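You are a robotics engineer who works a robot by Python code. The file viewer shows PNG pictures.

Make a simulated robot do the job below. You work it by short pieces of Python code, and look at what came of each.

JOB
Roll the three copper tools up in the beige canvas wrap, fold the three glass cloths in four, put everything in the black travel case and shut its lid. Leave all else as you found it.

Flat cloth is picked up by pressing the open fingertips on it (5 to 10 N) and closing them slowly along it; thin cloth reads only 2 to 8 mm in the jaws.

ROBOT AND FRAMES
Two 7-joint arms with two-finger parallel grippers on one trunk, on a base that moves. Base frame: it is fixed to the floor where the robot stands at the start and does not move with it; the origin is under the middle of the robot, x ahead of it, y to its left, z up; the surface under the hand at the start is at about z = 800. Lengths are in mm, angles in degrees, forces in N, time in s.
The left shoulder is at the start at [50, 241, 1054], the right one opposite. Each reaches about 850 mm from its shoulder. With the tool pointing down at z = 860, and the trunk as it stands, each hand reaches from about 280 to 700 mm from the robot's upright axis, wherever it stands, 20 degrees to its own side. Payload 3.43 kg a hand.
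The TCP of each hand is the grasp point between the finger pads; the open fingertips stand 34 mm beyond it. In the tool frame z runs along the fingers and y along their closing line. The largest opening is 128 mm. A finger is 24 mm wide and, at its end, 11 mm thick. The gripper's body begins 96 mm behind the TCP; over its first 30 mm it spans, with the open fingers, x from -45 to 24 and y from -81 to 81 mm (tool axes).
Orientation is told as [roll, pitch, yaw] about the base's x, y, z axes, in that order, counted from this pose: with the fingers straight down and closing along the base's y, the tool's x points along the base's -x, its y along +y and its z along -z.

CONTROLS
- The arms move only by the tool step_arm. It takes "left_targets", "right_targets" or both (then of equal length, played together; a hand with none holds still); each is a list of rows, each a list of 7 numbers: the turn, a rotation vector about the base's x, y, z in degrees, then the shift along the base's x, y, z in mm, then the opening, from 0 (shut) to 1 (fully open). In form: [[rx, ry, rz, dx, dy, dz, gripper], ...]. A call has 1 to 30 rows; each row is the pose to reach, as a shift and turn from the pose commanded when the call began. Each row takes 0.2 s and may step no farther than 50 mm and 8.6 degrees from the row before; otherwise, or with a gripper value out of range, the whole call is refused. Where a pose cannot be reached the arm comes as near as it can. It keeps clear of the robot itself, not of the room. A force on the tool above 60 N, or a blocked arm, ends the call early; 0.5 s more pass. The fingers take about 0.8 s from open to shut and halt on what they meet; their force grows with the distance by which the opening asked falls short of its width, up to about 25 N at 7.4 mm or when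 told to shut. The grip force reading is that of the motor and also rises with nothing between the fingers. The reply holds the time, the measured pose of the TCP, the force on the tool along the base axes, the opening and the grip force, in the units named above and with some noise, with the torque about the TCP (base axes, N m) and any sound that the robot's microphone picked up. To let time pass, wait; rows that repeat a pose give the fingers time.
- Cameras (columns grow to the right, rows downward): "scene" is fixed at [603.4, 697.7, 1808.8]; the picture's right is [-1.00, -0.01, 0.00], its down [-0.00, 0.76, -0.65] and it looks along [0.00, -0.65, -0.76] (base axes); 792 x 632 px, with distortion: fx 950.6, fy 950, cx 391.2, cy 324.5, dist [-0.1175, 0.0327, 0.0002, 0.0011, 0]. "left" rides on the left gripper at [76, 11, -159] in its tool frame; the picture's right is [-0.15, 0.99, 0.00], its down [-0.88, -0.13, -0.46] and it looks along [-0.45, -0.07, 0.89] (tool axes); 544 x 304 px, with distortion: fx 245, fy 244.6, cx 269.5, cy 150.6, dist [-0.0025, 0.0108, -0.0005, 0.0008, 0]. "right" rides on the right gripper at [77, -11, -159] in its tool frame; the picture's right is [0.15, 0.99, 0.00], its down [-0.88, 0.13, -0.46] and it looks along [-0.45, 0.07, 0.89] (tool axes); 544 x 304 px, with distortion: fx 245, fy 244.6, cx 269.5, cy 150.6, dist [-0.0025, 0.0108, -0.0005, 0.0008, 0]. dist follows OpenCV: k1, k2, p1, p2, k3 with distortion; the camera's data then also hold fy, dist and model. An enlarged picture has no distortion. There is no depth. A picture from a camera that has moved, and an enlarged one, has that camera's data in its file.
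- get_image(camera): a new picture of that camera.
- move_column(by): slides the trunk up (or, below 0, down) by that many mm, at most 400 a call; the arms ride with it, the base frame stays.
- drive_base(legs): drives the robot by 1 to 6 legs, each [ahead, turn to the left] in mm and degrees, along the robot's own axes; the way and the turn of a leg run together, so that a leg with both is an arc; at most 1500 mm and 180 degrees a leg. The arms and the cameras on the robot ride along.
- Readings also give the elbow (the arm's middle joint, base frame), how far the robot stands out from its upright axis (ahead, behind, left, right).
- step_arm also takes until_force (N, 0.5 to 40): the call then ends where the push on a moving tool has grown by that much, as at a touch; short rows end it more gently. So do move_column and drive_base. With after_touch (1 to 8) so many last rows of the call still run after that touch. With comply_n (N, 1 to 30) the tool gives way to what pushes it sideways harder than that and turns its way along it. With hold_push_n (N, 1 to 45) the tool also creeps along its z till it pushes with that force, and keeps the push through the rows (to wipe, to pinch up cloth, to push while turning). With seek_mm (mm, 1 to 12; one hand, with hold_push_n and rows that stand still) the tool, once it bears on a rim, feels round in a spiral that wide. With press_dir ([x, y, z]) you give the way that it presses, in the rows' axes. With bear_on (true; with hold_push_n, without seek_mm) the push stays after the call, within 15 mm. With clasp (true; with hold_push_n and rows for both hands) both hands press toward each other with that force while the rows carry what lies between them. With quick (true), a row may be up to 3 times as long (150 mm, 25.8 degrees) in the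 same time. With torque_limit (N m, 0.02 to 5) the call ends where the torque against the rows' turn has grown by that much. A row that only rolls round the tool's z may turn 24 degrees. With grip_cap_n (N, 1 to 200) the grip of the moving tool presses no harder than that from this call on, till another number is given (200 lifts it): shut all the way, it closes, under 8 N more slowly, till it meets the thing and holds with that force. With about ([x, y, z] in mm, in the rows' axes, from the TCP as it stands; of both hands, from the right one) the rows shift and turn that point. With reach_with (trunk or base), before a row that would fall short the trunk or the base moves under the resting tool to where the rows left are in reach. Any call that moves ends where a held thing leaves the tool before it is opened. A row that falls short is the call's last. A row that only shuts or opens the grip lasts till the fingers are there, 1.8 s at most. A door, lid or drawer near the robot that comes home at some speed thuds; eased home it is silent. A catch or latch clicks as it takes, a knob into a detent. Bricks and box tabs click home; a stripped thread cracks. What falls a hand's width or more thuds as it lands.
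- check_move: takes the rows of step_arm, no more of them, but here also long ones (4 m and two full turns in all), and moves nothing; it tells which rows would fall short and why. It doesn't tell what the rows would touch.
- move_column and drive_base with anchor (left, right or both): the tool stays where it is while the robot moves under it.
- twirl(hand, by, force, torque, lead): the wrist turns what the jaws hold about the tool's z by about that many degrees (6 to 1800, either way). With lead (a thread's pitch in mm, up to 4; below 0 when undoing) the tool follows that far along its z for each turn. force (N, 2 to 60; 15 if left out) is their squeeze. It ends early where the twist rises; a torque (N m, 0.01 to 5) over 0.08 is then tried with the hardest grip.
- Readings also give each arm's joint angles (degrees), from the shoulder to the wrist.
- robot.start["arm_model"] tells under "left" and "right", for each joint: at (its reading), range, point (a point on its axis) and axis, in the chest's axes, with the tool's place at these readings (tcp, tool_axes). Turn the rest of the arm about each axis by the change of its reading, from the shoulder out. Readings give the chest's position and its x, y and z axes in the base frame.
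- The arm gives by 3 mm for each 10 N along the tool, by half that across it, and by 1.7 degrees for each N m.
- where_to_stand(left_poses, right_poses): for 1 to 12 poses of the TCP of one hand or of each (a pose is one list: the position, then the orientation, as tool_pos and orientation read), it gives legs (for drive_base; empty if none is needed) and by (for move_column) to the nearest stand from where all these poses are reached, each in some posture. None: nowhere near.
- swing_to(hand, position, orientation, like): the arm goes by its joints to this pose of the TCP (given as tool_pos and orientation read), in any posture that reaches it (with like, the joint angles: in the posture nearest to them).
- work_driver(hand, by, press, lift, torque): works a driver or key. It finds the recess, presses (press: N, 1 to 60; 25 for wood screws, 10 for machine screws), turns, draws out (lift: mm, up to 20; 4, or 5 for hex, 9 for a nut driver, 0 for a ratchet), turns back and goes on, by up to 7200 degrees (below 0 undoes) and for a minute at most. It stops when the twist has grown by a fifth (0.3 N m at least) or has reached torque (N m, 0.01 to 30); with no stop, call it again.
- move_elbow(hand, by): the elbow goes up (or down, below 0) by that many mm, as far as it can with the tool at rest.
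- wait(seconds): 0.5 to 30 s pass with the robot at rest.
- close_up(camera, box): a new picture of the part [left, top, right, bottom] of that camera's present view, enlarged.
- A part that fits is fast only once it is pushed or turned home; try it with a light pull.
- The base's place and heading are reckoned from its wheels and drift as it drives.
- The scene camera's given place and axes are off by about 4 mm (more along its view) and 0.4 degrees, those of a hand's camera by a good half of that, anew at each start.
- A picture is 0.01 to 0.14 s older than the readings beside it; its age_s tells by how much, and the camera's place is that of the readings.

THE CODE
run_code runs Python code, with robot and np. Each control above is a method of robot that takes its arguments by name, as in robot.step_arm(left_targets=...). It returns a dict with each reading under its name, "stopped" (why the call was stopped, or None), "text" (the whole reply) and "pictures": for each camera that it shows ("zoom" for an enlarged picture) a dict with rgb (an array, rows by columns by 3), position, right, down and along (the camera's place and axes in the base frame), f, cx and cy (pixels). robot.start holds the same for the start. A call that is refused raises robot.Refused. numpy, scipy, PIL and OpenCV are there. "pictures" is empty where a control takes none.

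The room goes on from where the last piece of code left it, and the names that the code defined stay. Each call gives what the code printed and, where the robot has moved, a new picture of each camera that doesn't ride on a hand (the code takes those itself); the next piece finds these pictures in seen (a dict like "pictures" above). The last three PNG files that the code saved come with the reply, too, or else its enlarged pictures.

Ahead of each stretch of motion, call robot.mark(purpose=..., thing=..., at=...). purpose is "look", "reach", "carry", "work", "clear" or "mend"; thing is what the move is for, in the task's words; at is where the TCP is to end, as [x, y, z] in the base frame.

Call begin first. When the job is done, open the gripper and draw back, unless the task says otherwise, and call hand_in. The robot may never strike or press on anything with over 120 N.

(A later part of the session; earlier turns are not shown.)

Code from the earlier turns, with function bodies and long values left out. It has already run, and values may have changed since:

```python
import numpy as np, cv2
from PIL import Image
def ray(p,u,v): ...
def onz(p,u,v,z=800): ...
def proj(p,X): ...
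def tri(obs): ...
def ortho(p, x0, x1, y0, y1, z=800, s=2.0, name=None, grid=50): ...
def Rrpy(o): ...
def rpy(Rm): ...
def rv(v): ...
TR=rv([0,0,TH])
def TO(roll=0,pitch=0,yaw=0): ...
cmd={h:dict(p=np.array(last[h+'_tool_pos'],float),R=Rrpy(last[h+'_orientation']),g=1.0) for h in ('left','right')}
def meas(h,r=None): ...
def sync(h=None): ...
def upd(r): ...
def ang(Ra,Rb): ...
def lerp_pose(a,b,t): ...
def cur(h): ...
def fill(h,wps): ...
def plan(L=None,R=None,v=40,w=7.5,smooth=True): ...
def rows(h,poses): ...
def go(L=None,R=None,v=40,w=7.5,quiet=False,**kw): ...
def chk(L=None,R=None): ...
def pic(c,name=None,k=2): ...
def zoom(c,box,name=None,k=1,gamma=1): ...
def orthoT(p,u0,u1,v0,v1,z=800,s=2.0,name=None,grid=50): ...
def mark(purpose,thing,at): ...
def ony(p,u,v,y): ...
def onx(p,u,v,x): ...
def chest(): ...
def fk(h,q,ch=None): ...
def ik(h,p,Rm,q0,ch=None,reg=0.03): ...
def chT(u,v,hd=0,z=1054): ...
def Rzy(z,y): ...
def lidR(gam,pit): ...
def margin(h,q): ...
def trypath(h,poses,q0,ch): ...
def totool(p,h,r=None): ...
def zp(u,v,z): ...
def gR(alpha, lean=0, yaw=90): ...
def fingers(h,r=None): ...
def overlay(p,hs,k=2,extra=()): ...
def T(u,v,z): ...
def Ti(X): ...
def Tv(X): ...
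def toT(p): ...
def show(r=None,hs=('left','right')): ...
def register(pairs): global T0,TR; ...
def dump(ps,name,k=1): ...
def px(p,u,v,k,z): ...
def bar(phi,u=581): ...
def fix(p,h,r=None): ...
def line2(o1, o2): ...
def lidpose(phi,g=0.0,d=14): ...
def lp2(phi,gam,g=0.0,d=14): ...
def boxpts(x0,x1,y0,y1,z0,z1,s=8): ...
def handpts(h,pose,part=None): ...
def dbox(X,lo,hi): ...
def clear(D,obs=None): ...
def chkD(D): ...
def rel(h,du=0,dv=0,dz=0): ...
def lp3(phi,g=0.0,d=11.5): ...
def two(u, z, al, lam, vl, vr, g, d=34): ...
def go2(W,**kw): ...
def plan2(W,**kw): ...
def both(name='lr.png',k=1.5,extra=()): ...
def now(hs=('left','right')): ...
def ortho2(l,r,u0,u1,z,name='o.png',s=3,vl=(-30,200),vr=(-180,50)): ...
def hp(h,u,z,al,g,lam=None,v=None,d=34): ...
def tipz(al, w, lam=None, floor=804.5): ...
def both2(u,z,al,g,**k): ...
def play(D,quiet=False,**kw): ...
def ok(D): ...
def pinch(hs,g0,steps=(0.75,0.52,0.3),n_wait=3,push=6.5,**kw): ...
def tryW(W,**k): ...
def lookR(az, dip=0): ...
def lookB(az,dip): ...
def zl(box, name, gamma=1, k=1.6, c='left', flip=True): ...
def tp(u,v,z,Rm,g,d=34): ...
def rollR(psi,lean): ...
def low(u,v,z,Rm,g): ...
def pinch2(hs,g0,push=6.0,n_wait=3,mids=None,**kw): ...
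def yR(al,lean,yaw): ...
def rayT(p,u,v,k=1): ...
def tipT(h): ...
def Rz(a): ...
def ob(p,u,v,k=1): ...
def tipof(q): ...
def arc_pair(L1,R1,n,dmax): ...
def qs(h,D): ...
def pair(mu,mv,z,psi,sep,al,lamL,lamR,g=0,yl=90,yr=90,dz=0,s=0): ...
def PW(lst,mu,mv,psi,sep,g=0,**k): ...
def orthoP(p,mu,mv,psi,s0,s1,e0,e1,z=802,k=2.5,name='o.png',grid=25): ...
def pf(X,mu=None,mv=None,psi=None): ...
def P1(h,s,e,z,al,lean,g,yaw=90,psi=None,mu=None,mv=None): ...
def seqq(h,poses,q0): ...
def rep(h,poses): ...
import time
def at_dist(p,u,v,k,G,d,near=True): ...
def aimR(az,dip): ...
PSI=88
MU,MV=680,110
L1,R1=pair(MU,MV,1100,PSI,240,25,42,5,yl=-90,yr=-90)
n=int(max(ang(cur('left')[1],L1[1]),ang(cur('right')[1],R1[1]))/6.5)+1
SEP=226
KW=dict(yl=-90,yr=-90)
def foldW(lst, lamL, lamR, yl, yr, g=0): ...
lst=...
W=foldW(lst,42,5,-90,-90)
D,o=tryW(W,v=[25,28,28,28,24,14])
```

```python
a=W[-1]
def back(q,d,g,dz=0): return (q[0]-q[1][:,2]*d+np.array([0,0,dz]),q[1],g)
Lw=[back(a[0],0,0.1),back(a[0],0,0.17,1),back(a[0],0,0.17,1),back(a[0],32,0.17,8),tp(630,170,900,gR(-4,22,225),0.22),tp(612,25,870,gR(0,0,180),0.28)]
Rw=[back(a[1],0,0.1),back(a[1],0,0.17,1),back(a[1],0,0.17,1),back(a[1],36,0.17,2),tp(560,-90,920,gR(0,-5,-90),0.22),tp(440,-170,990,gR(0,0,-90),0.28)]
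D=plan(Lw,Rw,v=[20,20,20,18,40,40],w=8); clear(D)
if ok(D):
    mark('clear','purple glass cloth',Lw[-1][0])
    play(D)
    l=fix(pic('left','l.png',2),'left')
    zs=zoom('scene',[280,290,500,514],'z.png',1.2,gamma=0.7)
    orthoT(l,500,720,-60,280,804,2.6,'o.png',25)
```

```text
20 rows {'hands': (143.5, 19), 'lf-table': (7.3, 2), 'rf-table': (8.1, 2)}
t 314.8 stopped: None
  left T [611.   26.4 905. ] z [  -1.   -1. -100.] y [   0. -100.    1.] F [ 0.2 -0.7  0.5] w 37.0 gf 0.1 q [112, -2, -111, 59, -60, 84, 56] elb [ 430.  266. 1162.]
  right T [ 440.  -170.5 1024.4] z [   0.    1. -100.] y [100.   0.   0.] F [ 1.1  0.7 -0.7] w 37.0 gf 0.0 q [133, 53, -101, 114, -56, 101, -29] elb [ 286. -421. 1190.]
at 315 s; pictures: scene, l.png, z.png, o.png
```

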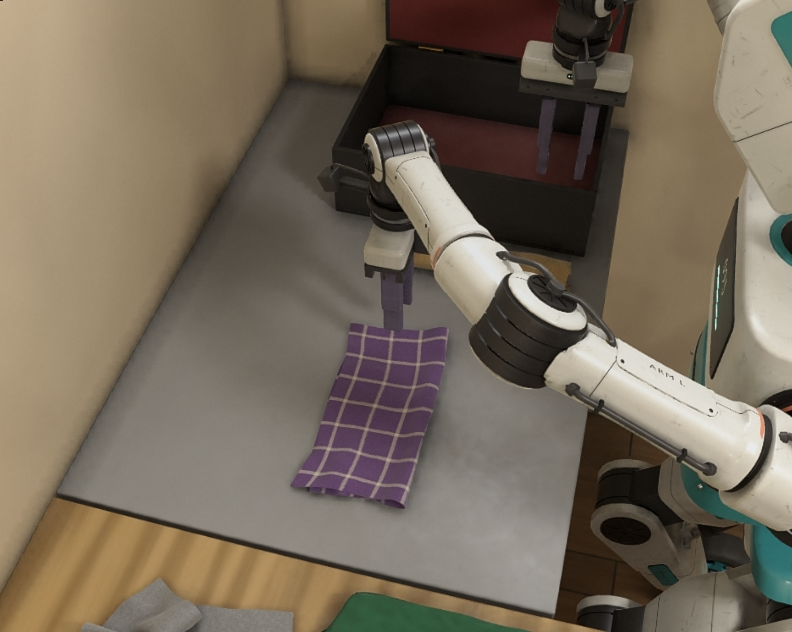

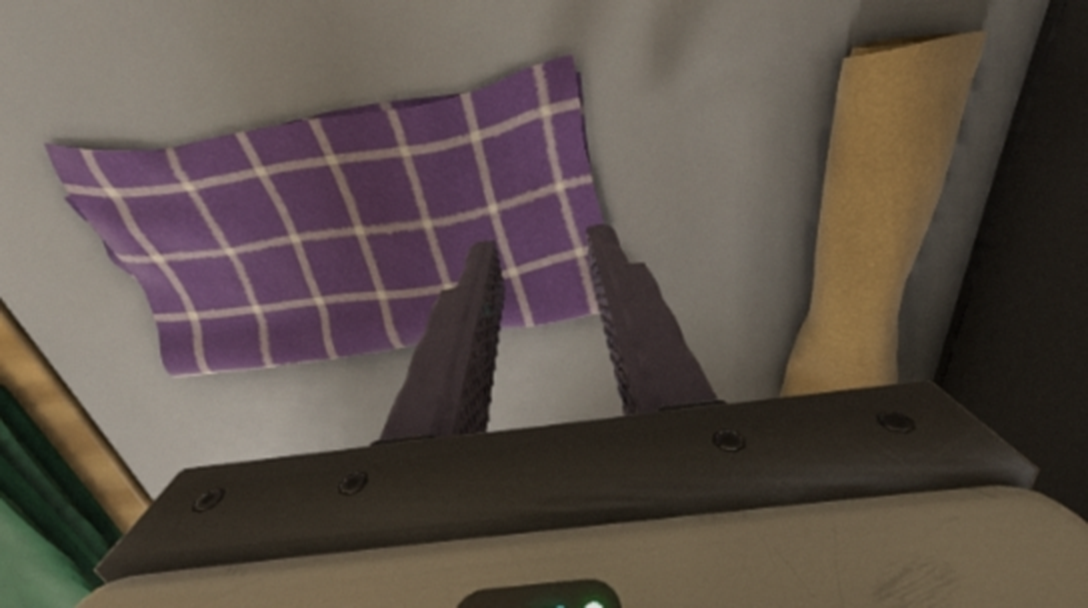

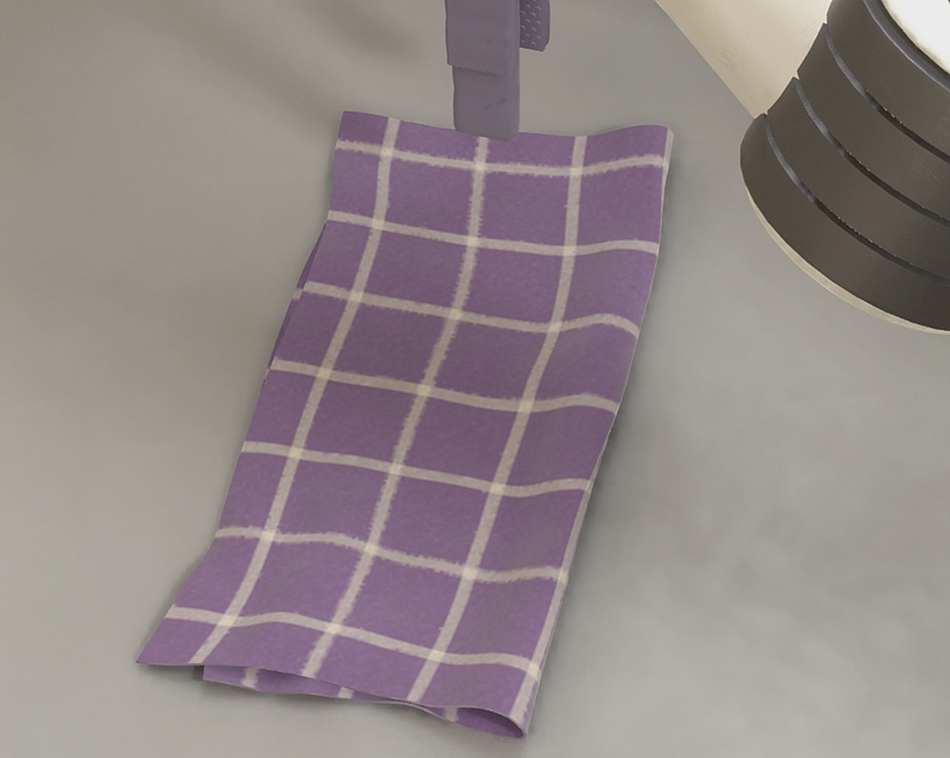

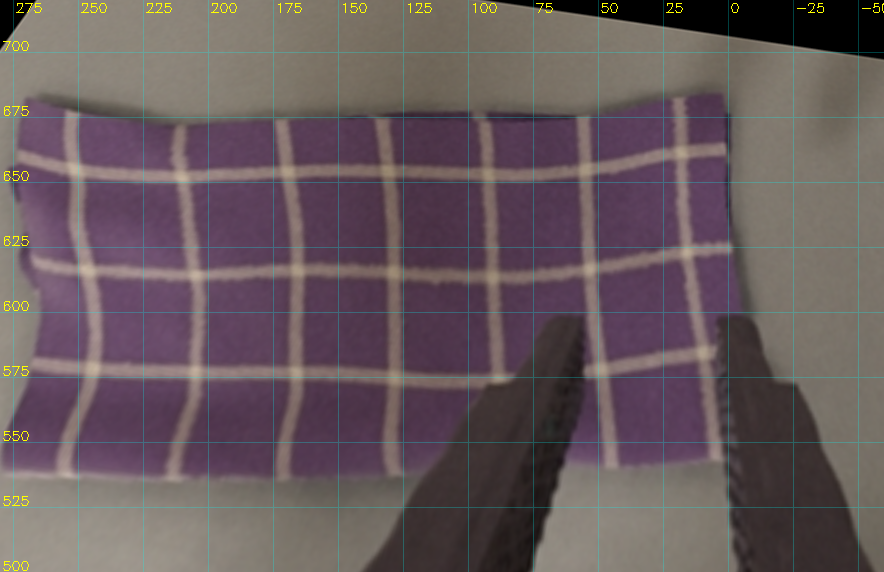

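```python
Rm=gR(0,0,180)
Lw=[tp(612,22,815,Rm,0.27),tp(612,22,804,Rm,0.27)]
D=plan(L=Lw,v=[28,11]); clear(D)
if ok(D):
    mark('reach','purple glass cloth: end of the folded strip',Lw[-1][0])
    play(D)
    zoom('left',[170,30,390,170],'/tmp/r0.png',1.5)
    r_=pinch2(('left',),0.27,push=8.5,n_wait=4,mids=[0.22,0.16,0.1])
    zoom('left',[170,30,390,170],'/tmp/r1.png',1.5)
    dump([np.array(Image.open('/tmp/r0.png')),np.array(Image.open('/tmp/r1.png'))],'r.png')
    zs=zoom('scene',[320,290,480,418],'z.png',1.2,gamma=0.7)
```

```text
3 rows {'hands': (143.9, 0), 'lf-table': (4.0, 2)}
t 315.9 stopped: None
  left T [611.4  24.  839.4] z [  -1.   -1. -100.] y [   0. -100.    1.] F [ 1.5 -0.1 -0.1] w 34.0 gf 0.0 q [107, -2, -115, 61, -62, 77, 57] elb [ 439.  263. 1135.]
t 323.5 stopped: None
  left T [611.7  22.7 836.3] z [  -0.   -1. -100.] y [   0. -100.    1.] F [-1.1 -0.8  8.7] w 2.7 gf 5.2 q [106, -3, -115, 61, -62, 76, 57] elb [ 439.  263. 1132.]
at 324 s; pictures: scene, r1.png, r.png, z.png
```

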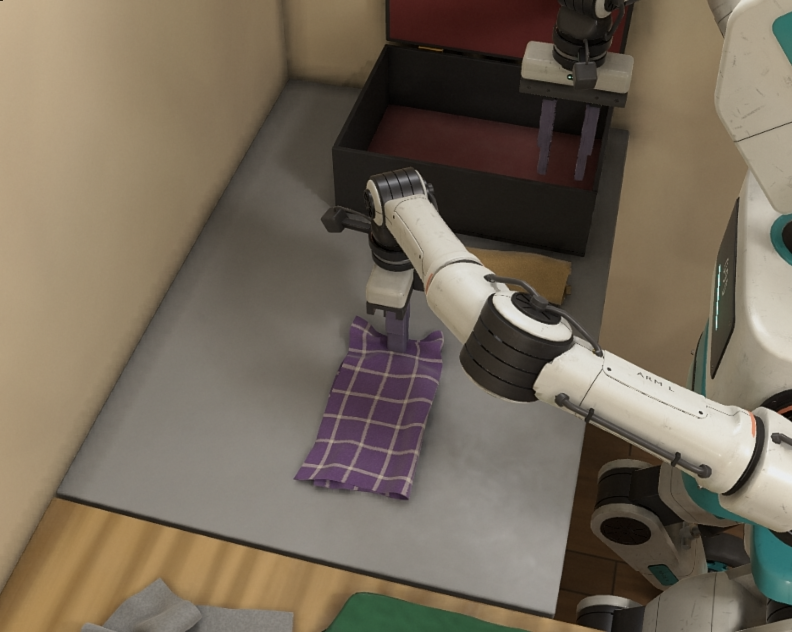

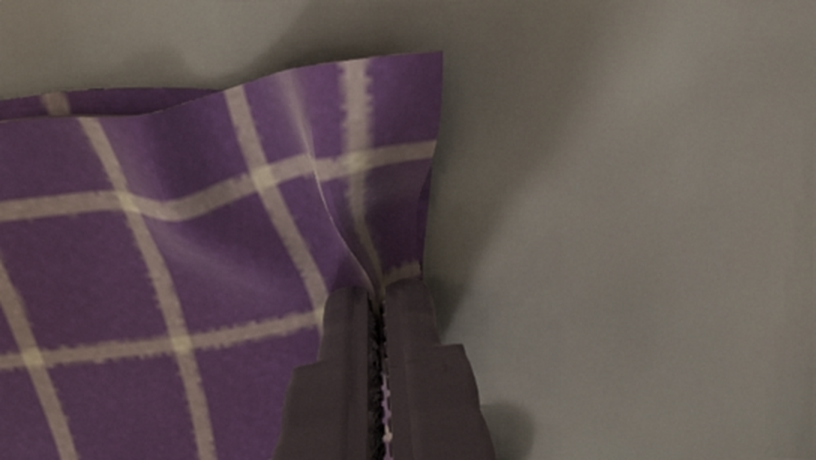

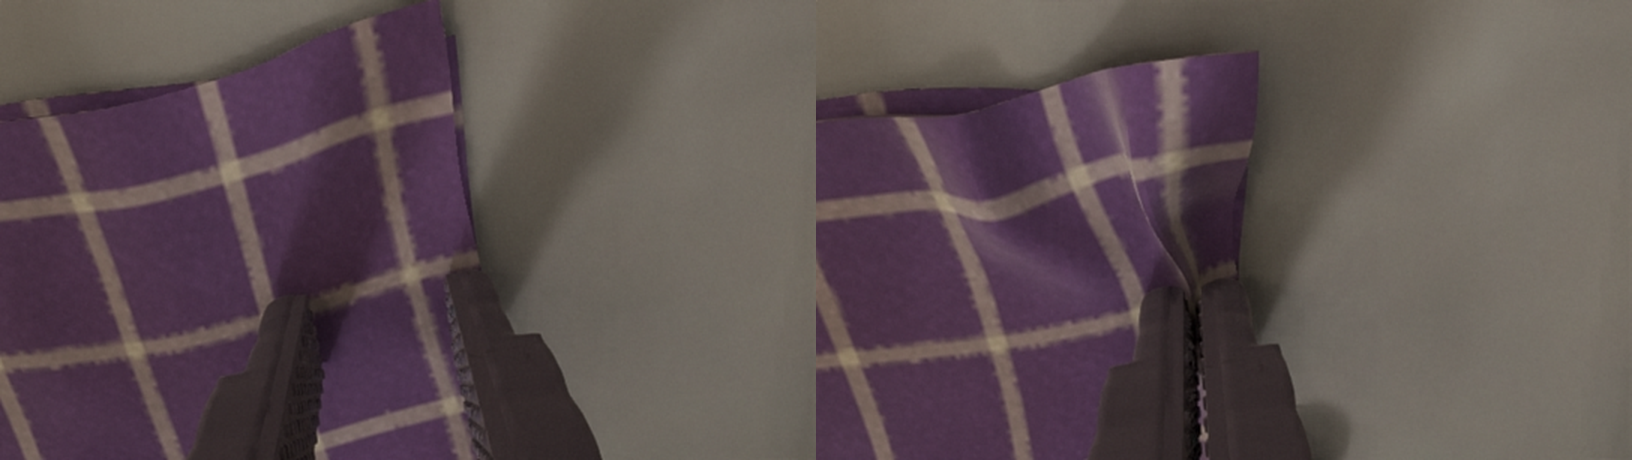

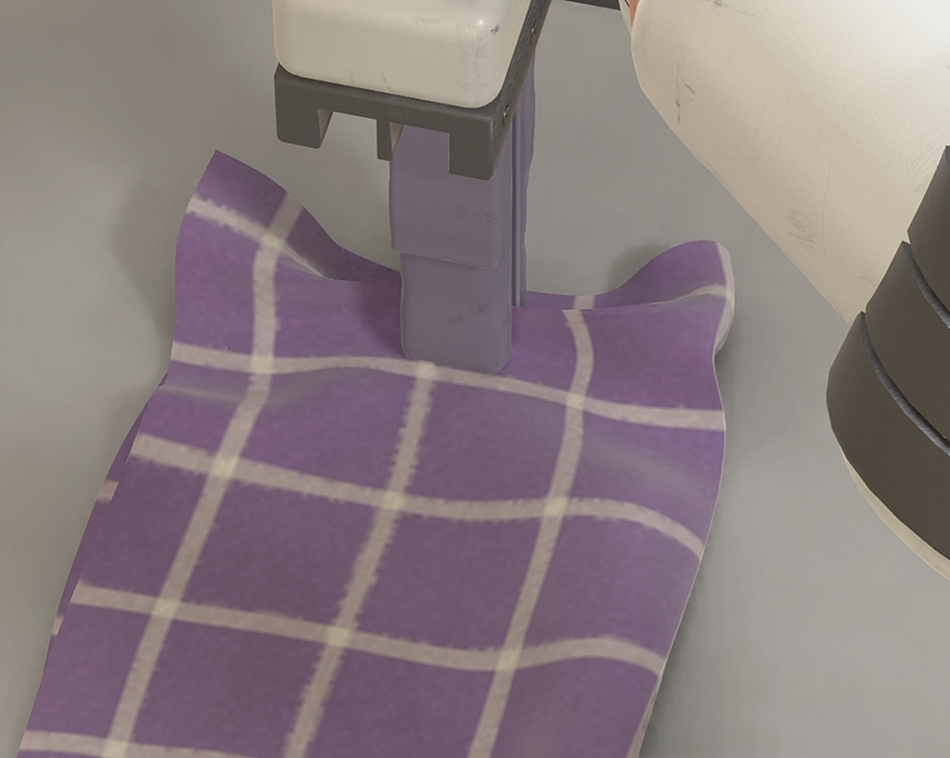

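```python
zs=zoom('scene',[280,290,500,514])
orthoT(zs,500,720,-30,300,805,2.6,'o.png',25)
def F2(u,v,z,lean,g=0,yaw=180): return tp(u,v,z,gR(0,lean,yaw),g)
Lw=[F2(612,25,815,0),F2(612,40,846,1),F2(612,72,880,4),F2(612,118,895,9)]
D=plan(L=Lw,v=[10,20,26,26]); clear(D)
if ok(D):
    mark('work','purple glass cloth: second fold',F2(612,220,819,25)[0])
    play(D)
    pic('left','l.png',2)
    zs=zoom('scene',[280,290,500,514],'z.png',1.2,gamma=0.7)
```

```text
8 rows {'hands': (150.3, 1), 'lf-table': (5.9, 0)}
t 325.7 stopped: None
  left T [611.2 124.2 929.4] z [  0. -15. -99.] y [ -0. -99.  15.] F [ 1.1 -1.3 -0.8] w 2.7 gf 4.7 q [116, 20, -110, 77, -59, 79, 51] elb [ 412.  386. 1175.]
at 326 s; pictures: scene, o.png, l.png, z.png
```

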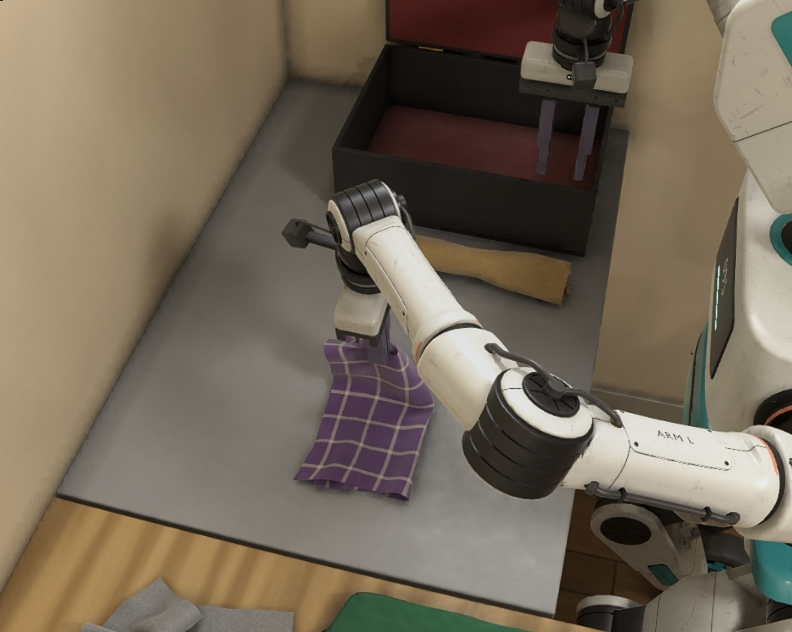

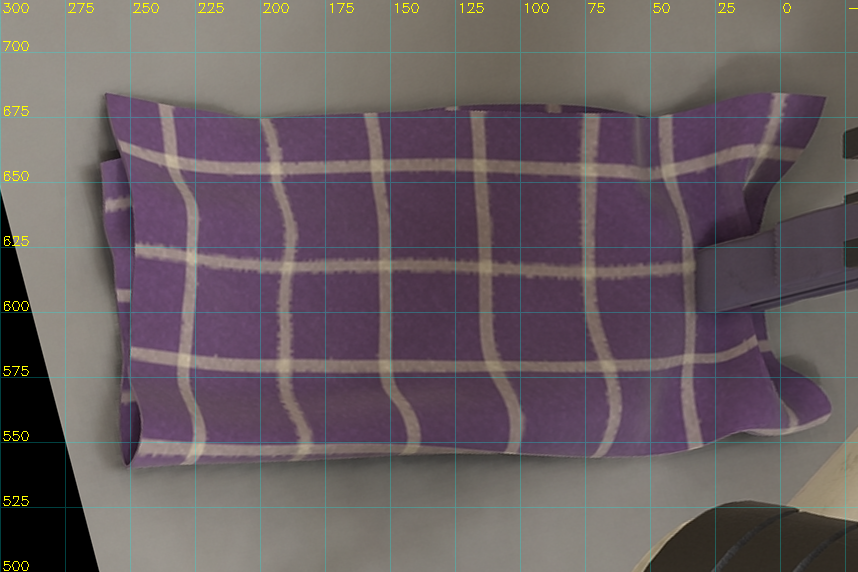

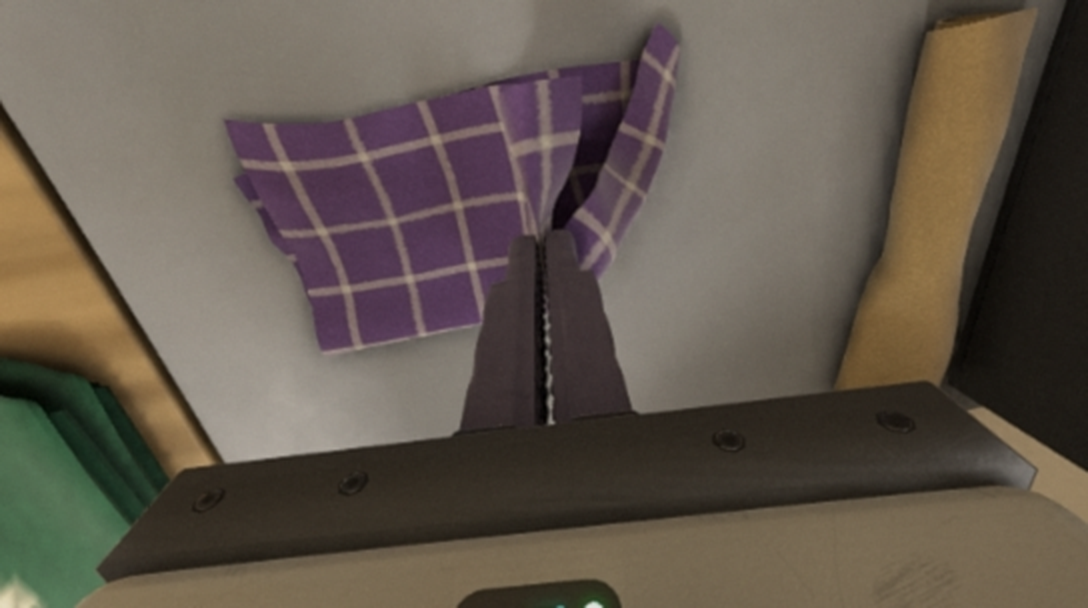

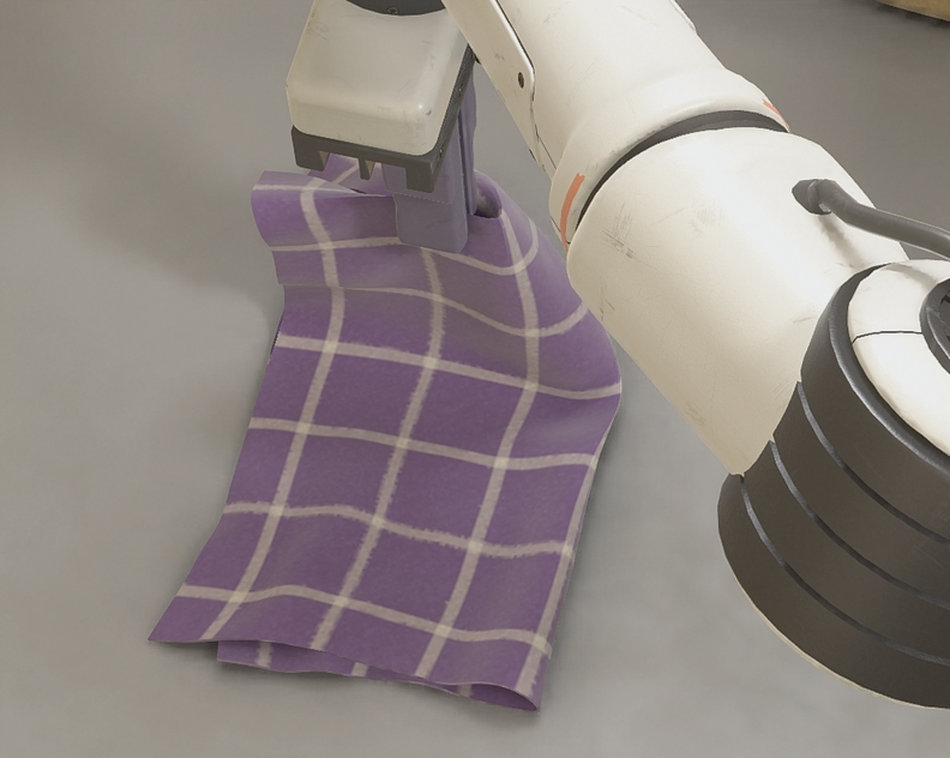

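```python
Lw=[F2(612,74,868,3),F2(612,42,836,0),F2(612,24,814,0),F2(612,22,814,0,0.2),F2(612,18,818,0,0.36),F2(612,14,838,0,0.36)]
D=plan(L=Lw,v=[26,24,14,10,10,12]); clear(D)
if ok(D):
    mark('mend','purple glass cloth: lay the end back',Lw[-1][0])
    play(D)
    l=fix(pic('left','l.png',2),'left')
    zs=zoom('scene',[280,290,500,514],'z.png',1.2,gamma=0.7)
    orthoT(l,520,720,-70,200,804,3,'o.png',25)
```

```text
12 rows {'hands': (140.7, 11), 'lf-table': (14.0, 8)}
t 329.7 stopped: None
  left T [611.9  15.3 872.7] z [  -0.    1. -100.] y [  -0. -100.   -1.] F [ 0.6 -2.   0. ] w 45.8 gf 0.0 q [109, -5, -113, 58, -60, 81, 56] elb [ 433.  252. 1148.]
at 330 s; pictures: scene, l.png, z.png, o.png
```

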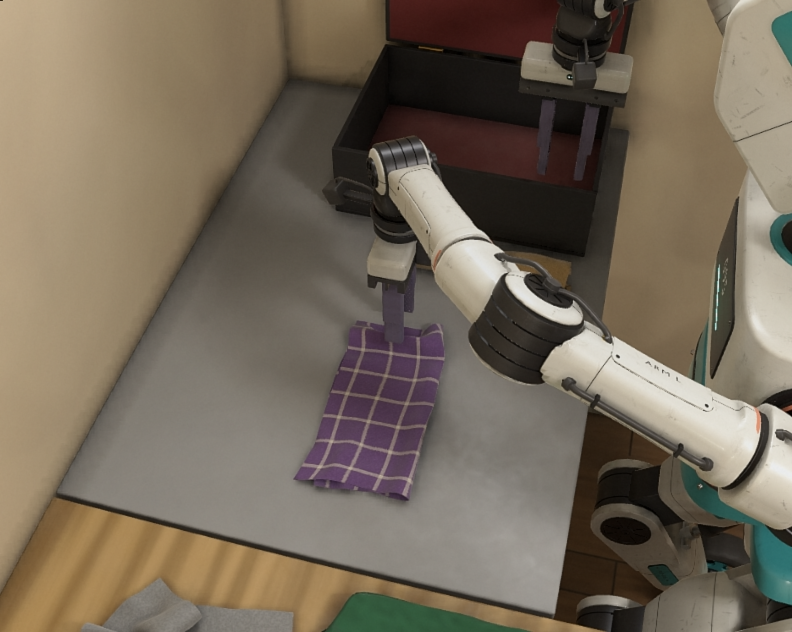

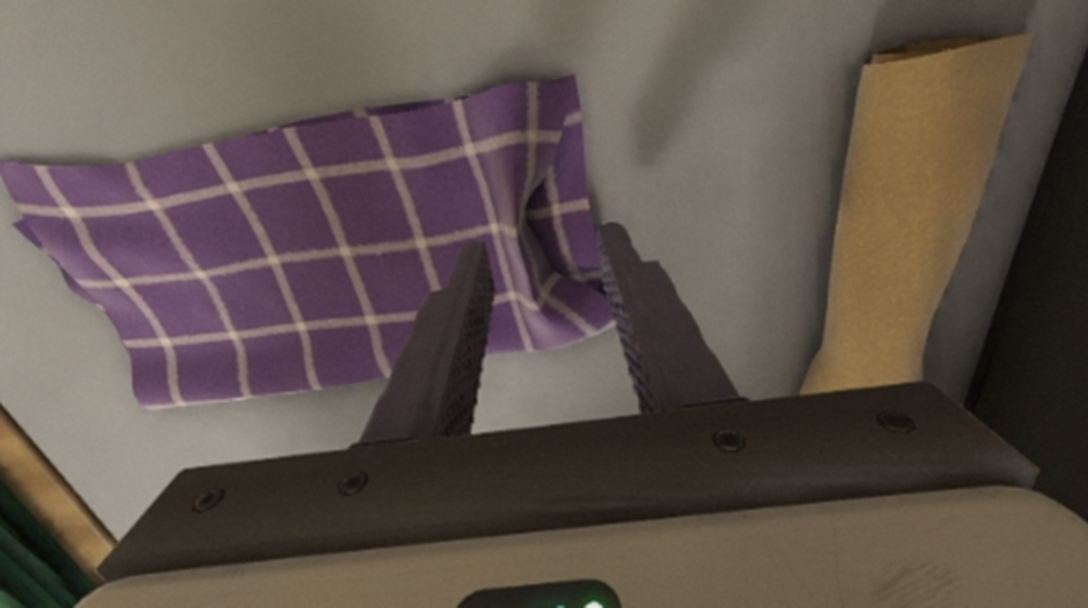

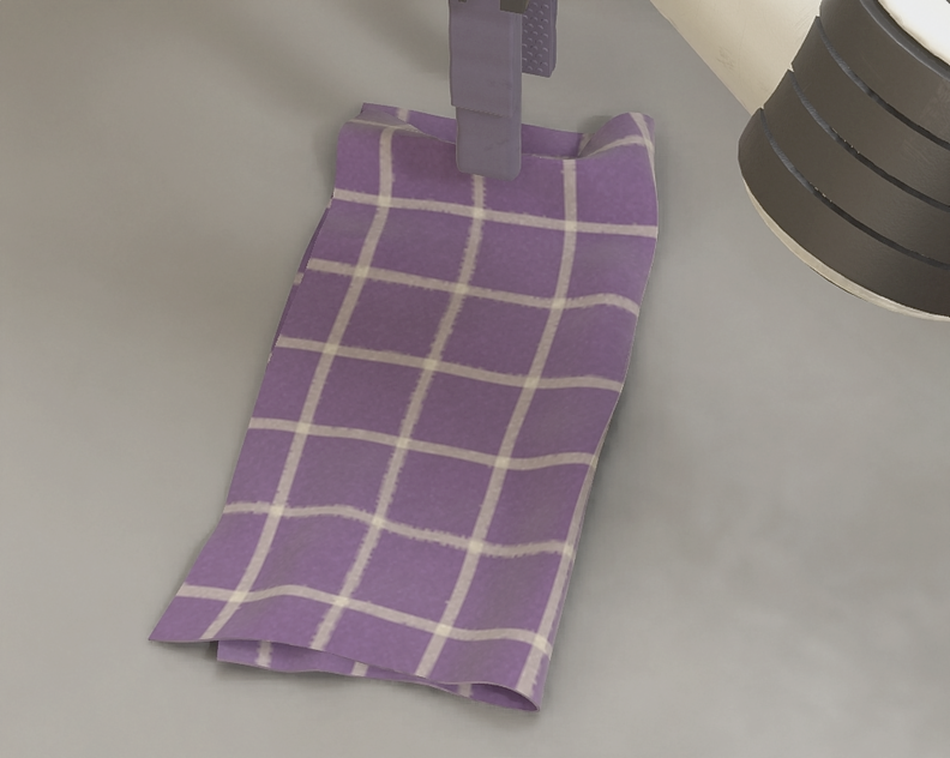

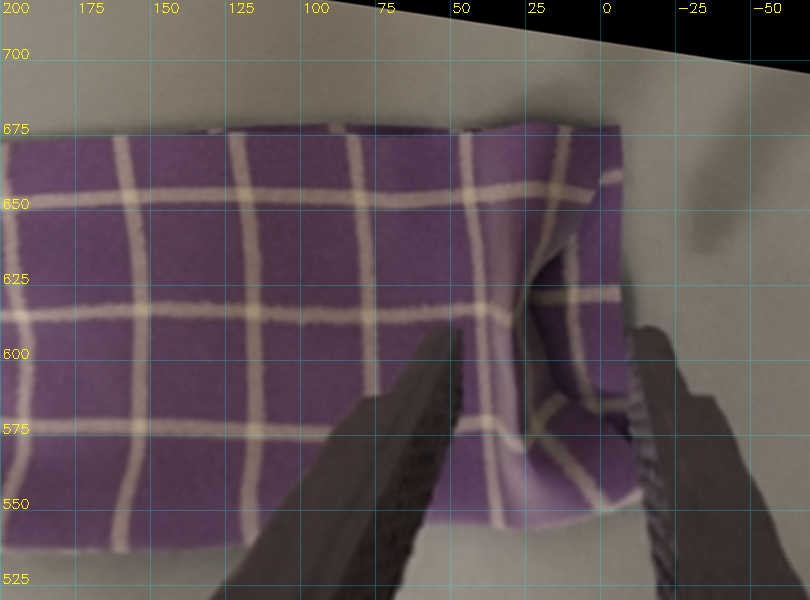

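```python
zl_=fix(zoom('left',[200,25,350,190],'l.png',2.4,gamma=0.7),'left')
zs=zoom('scene',[340,300,460,380],'z.png',1.2,gamma=0.7)
```

```text
at 330 s; pictures: l.png, z.png
```

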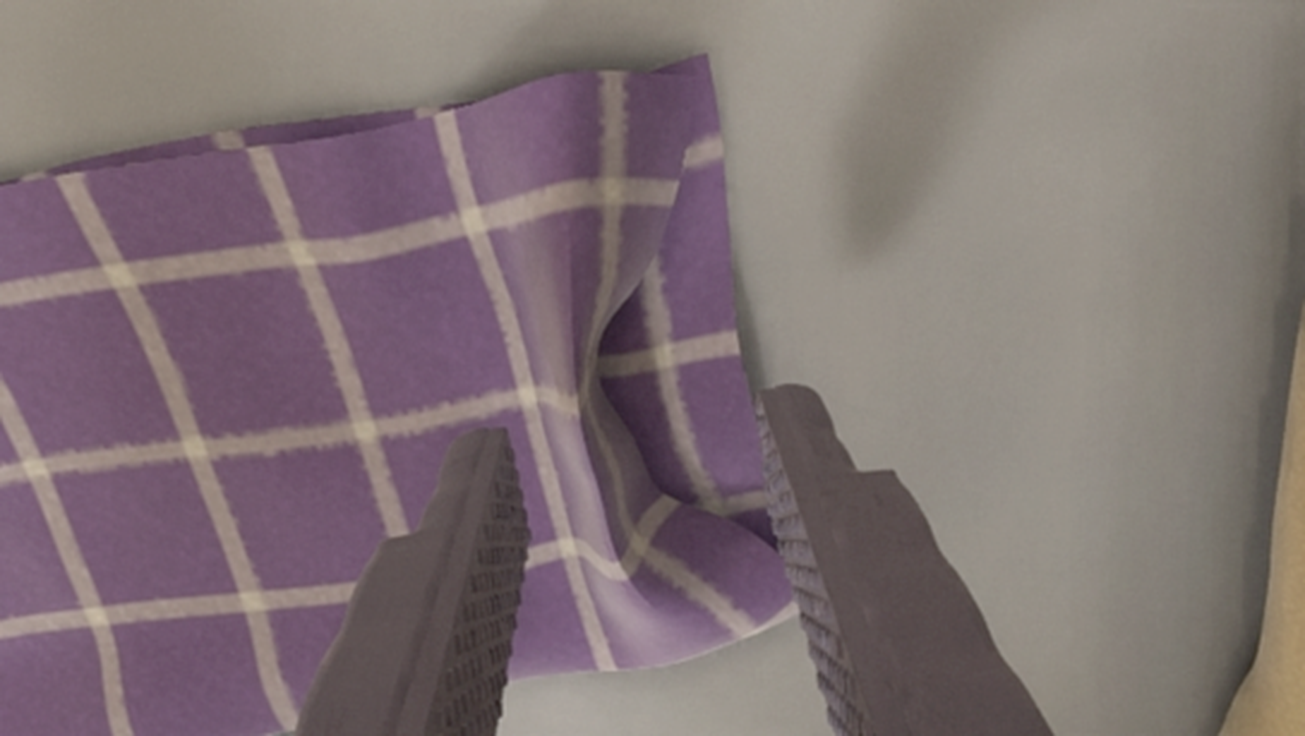

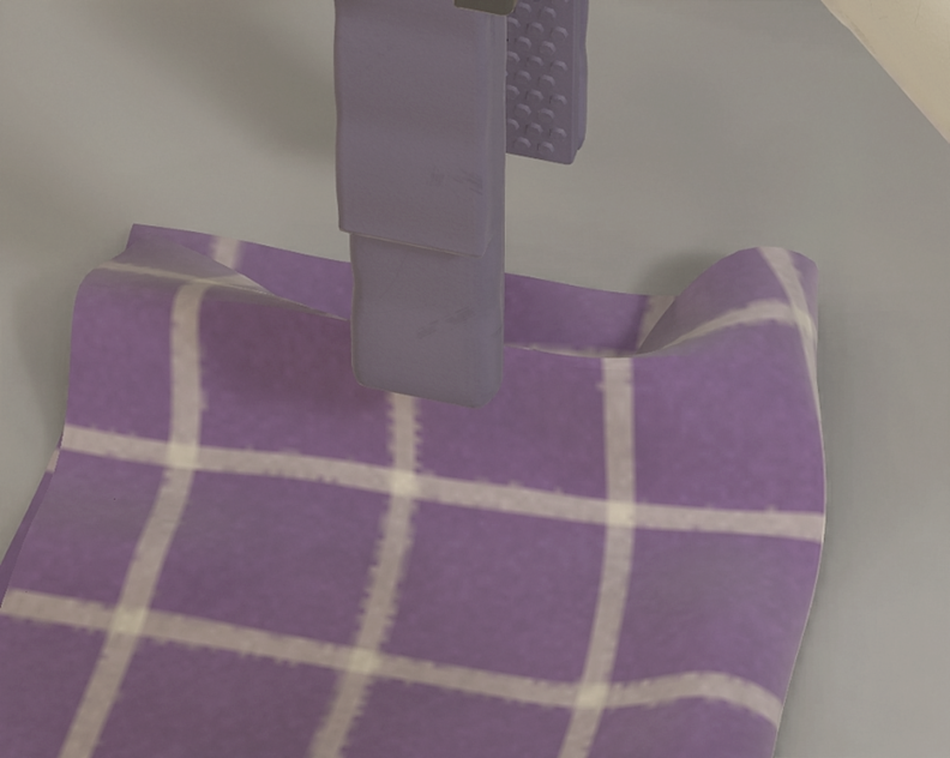

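```python
def pinch3(h,g0,dirT,push=8.0,n_wait=4,n=8,frac=0.85):
    w0=128*g0; d=TR@np.array(dirT,float)
    rw=[[0,0,0,0,0,0,float(g0)]]*n_wait
    for i in range(1,n+1):
        w=w0+(13-w0)*i/n
        rw.append([0,0,0,*map(float,d*(w0-w)/2*frac),float(w/128)])
    e=d*(w0-5)/2*frac
    rw+=[[0,0,0,*map(float,e),0.0]]*3
    r=upd(robot.step_arm(**{h+'_targets':rw},hold_push_n=push,press_dir=[0,0,-1]))
    sync(h); cmd[h]['g']=0.0; cmd[h]['p']=cmd[h]['p']+np.array([0,0,-1.])*push/1.6
    show(r,(h,)); return r
Lw=[F2(617,22,815,-1.5,0.33),F2(617,22,803,-1.5,0.33)]
D=plan(L=Lw,v=[14,12]); clear(D)
if ok(D):
    mark('mend','purple glass cloth: end of the folded strip',Lw[-1][0])
    play(D)
    zoom('left',[170,30,390,170],'/tmp/r0.png',1.5)
    pinch3('left',0.33,[0,1,0])
    zoom('left',[170,30,390,170],'/tmp/r1.png',1.5)
    dump([np.array(Image.open('/tmp/r0.png')),np.array(Image.open('/tmp/r1.png'))],'r.png')
    zs=zoom('scene',[320,290,480,418],'z.png',1.2,gamma=0.7)
```

```text
3 rows {'hands': (145.2, 0), 'lf-table': (2.2, 2)}
t 330.8 stopped: None
  left T [616.4  22.2 838. ] z [   0.    3. -100.] y [  -0. -100.   -3.] F [ 0.   0.7 -0.8] w 41.9 gf 0.0 q [106, -5, -116, 58, -62, 79, 56] elb [ 437.  250. 1131.]
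t 333.9 stopped: None
  left T [616.9  36.1 835.8] z [   1.    3. -100.] y [  -1. -100.   -3.] F [-0.3 -3.7  7.4] w 8.5 gf 22.0 q [106, -2, -116, 61, -63, 78, 56] elb [ 439.  265. 1133.]
at 334 s; pictures: scene, r1.png, r.png, z.png
```

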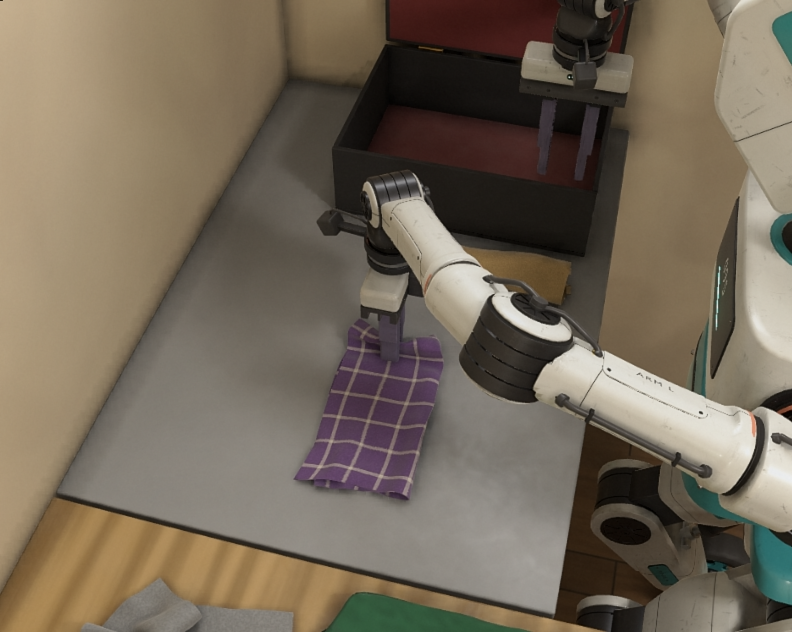

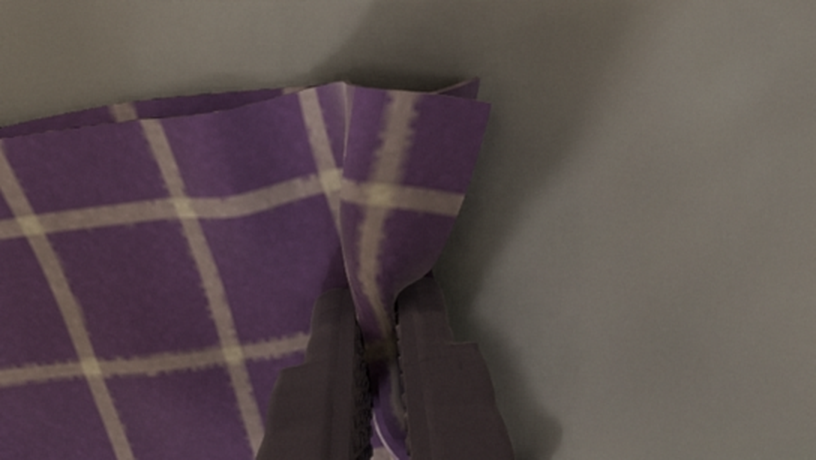

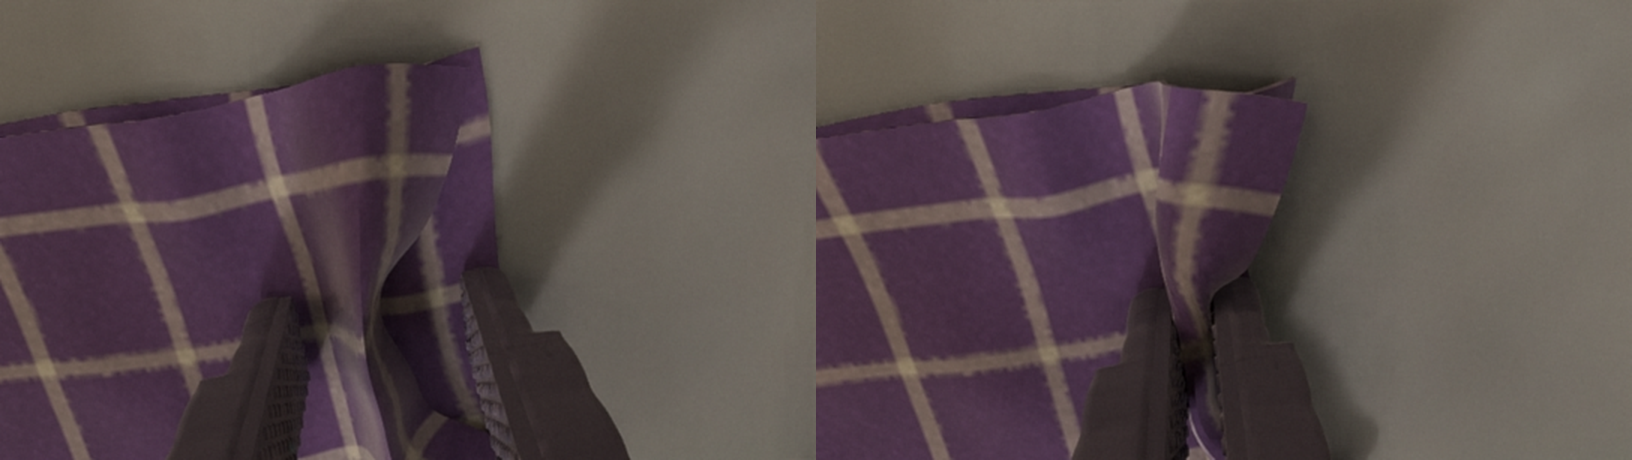

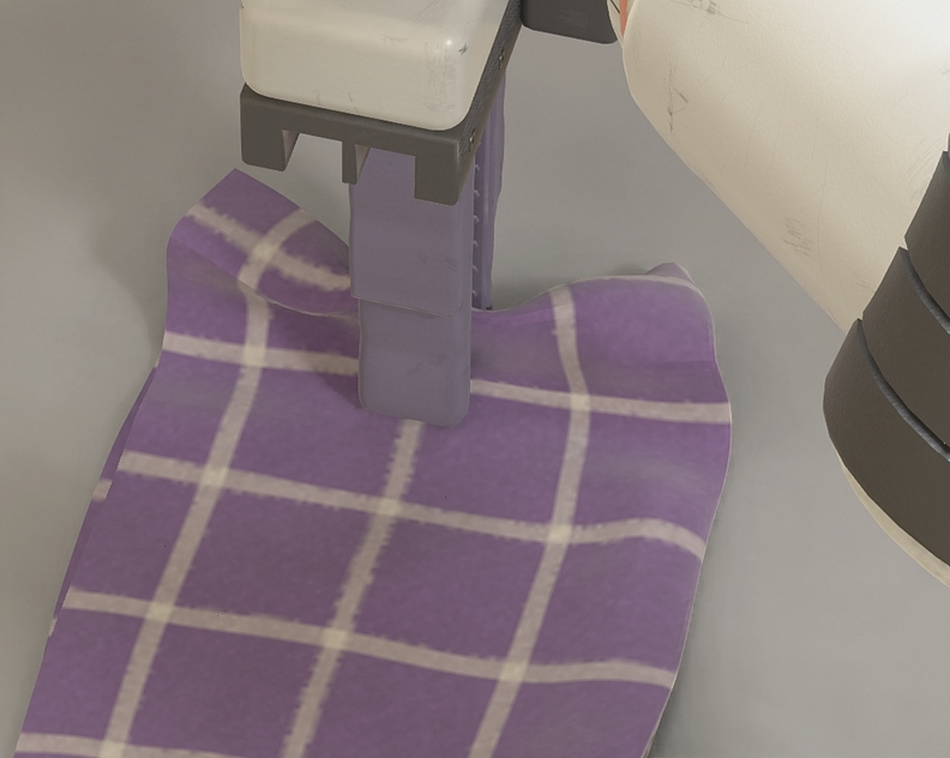

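```python
Lw=[F2(617,39,815,0),F2(617,52,846,1),F2(617,82,878,5),F2(617,122,890,11),F2(617,160,878,18),F2(617,195,852,25),F2(617,214,828,30)]
D=plan(L=Lw,v=[10,20,26,26,26,24,16]); clear(D)
if ok(D):
    mark('work','purple glass cloth: second fold',Lw[-1][0])
    play(D)
    pic('left','l.png',2)
    zs=zoom('scene',[280,340,480,520],'z.png',1.2,gamma=0.7)
```

```text
15 rows {'hands': (160.7, 0), 'lf-table': (5.7, 0)}
t 337.4 stopped: None
  left T [616.4 233.1 857.9] z [ -0. -50. -87.] y [  1. -87.  50.] F [ 0.5 -0.9 -0.5] w 8.5 gf 22.0 q [102, 47, -107, 84, -54, 67, 29] elb [ 364.  509. 1097.]
at 338 s; pictures: scene, l.png, z.png
```

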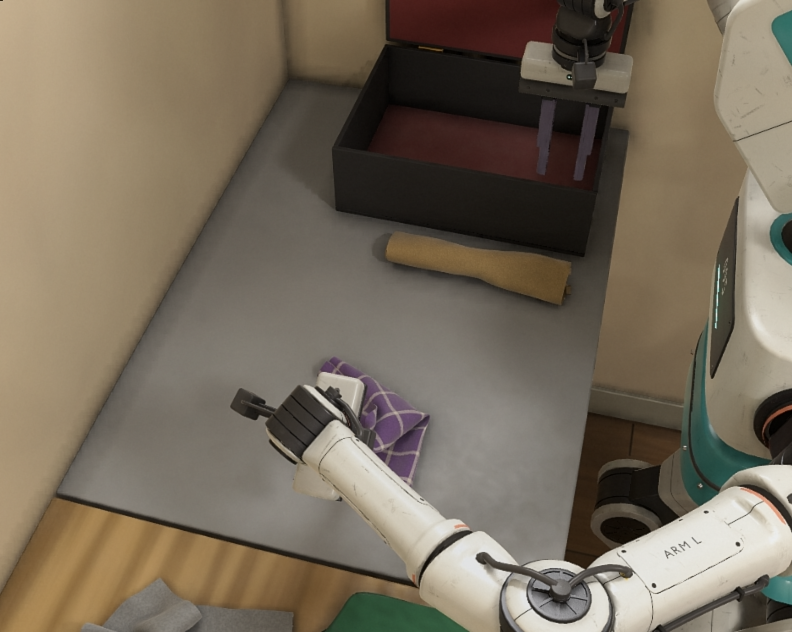

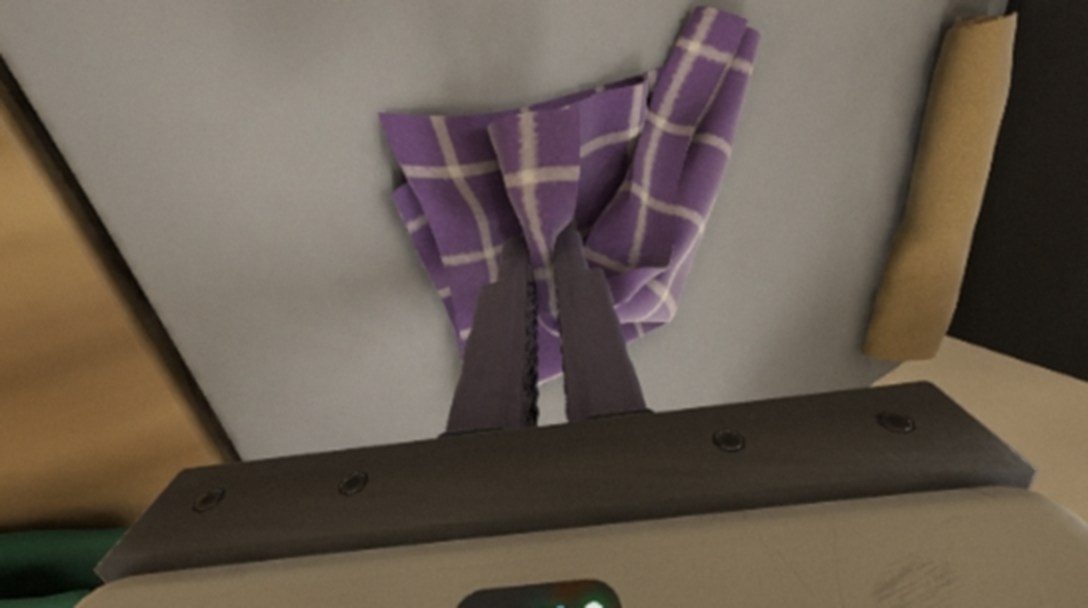

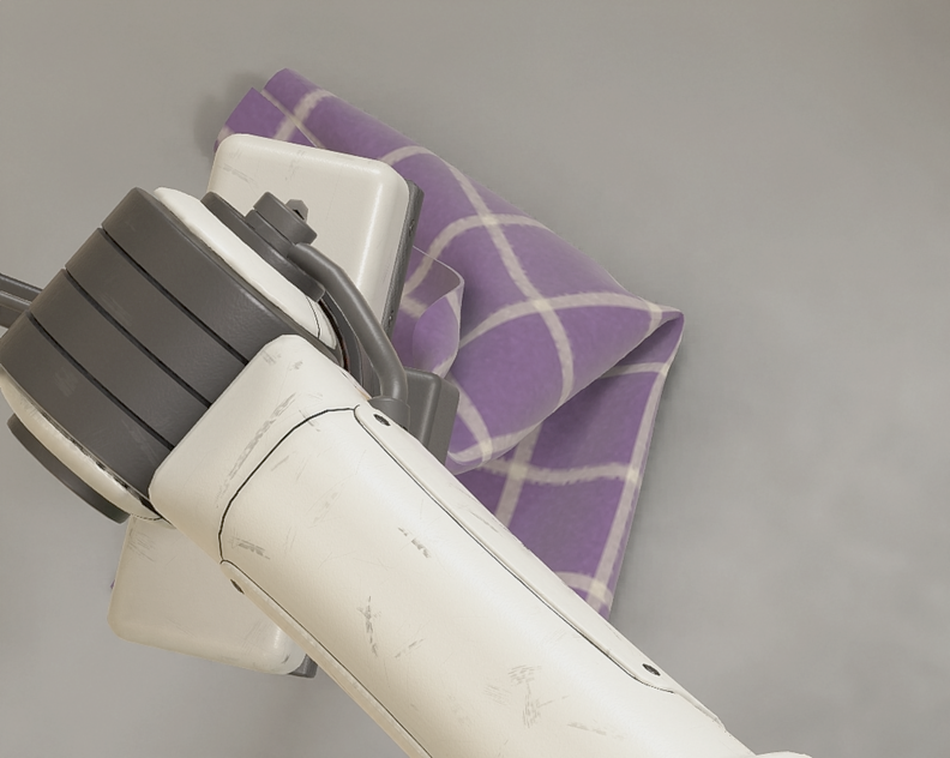

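```python
zl_=fix(zoom('left',[170,0,400,200],'l.png',2.4,gamma=0.7),'left')
r=fix(pic('right','r.png',2),'right')
orthoT(zl_,520,760,20,300,808,3,'o.png',25)
```

```text
at 338 s; pictures: l.png, r.png, o.png
```

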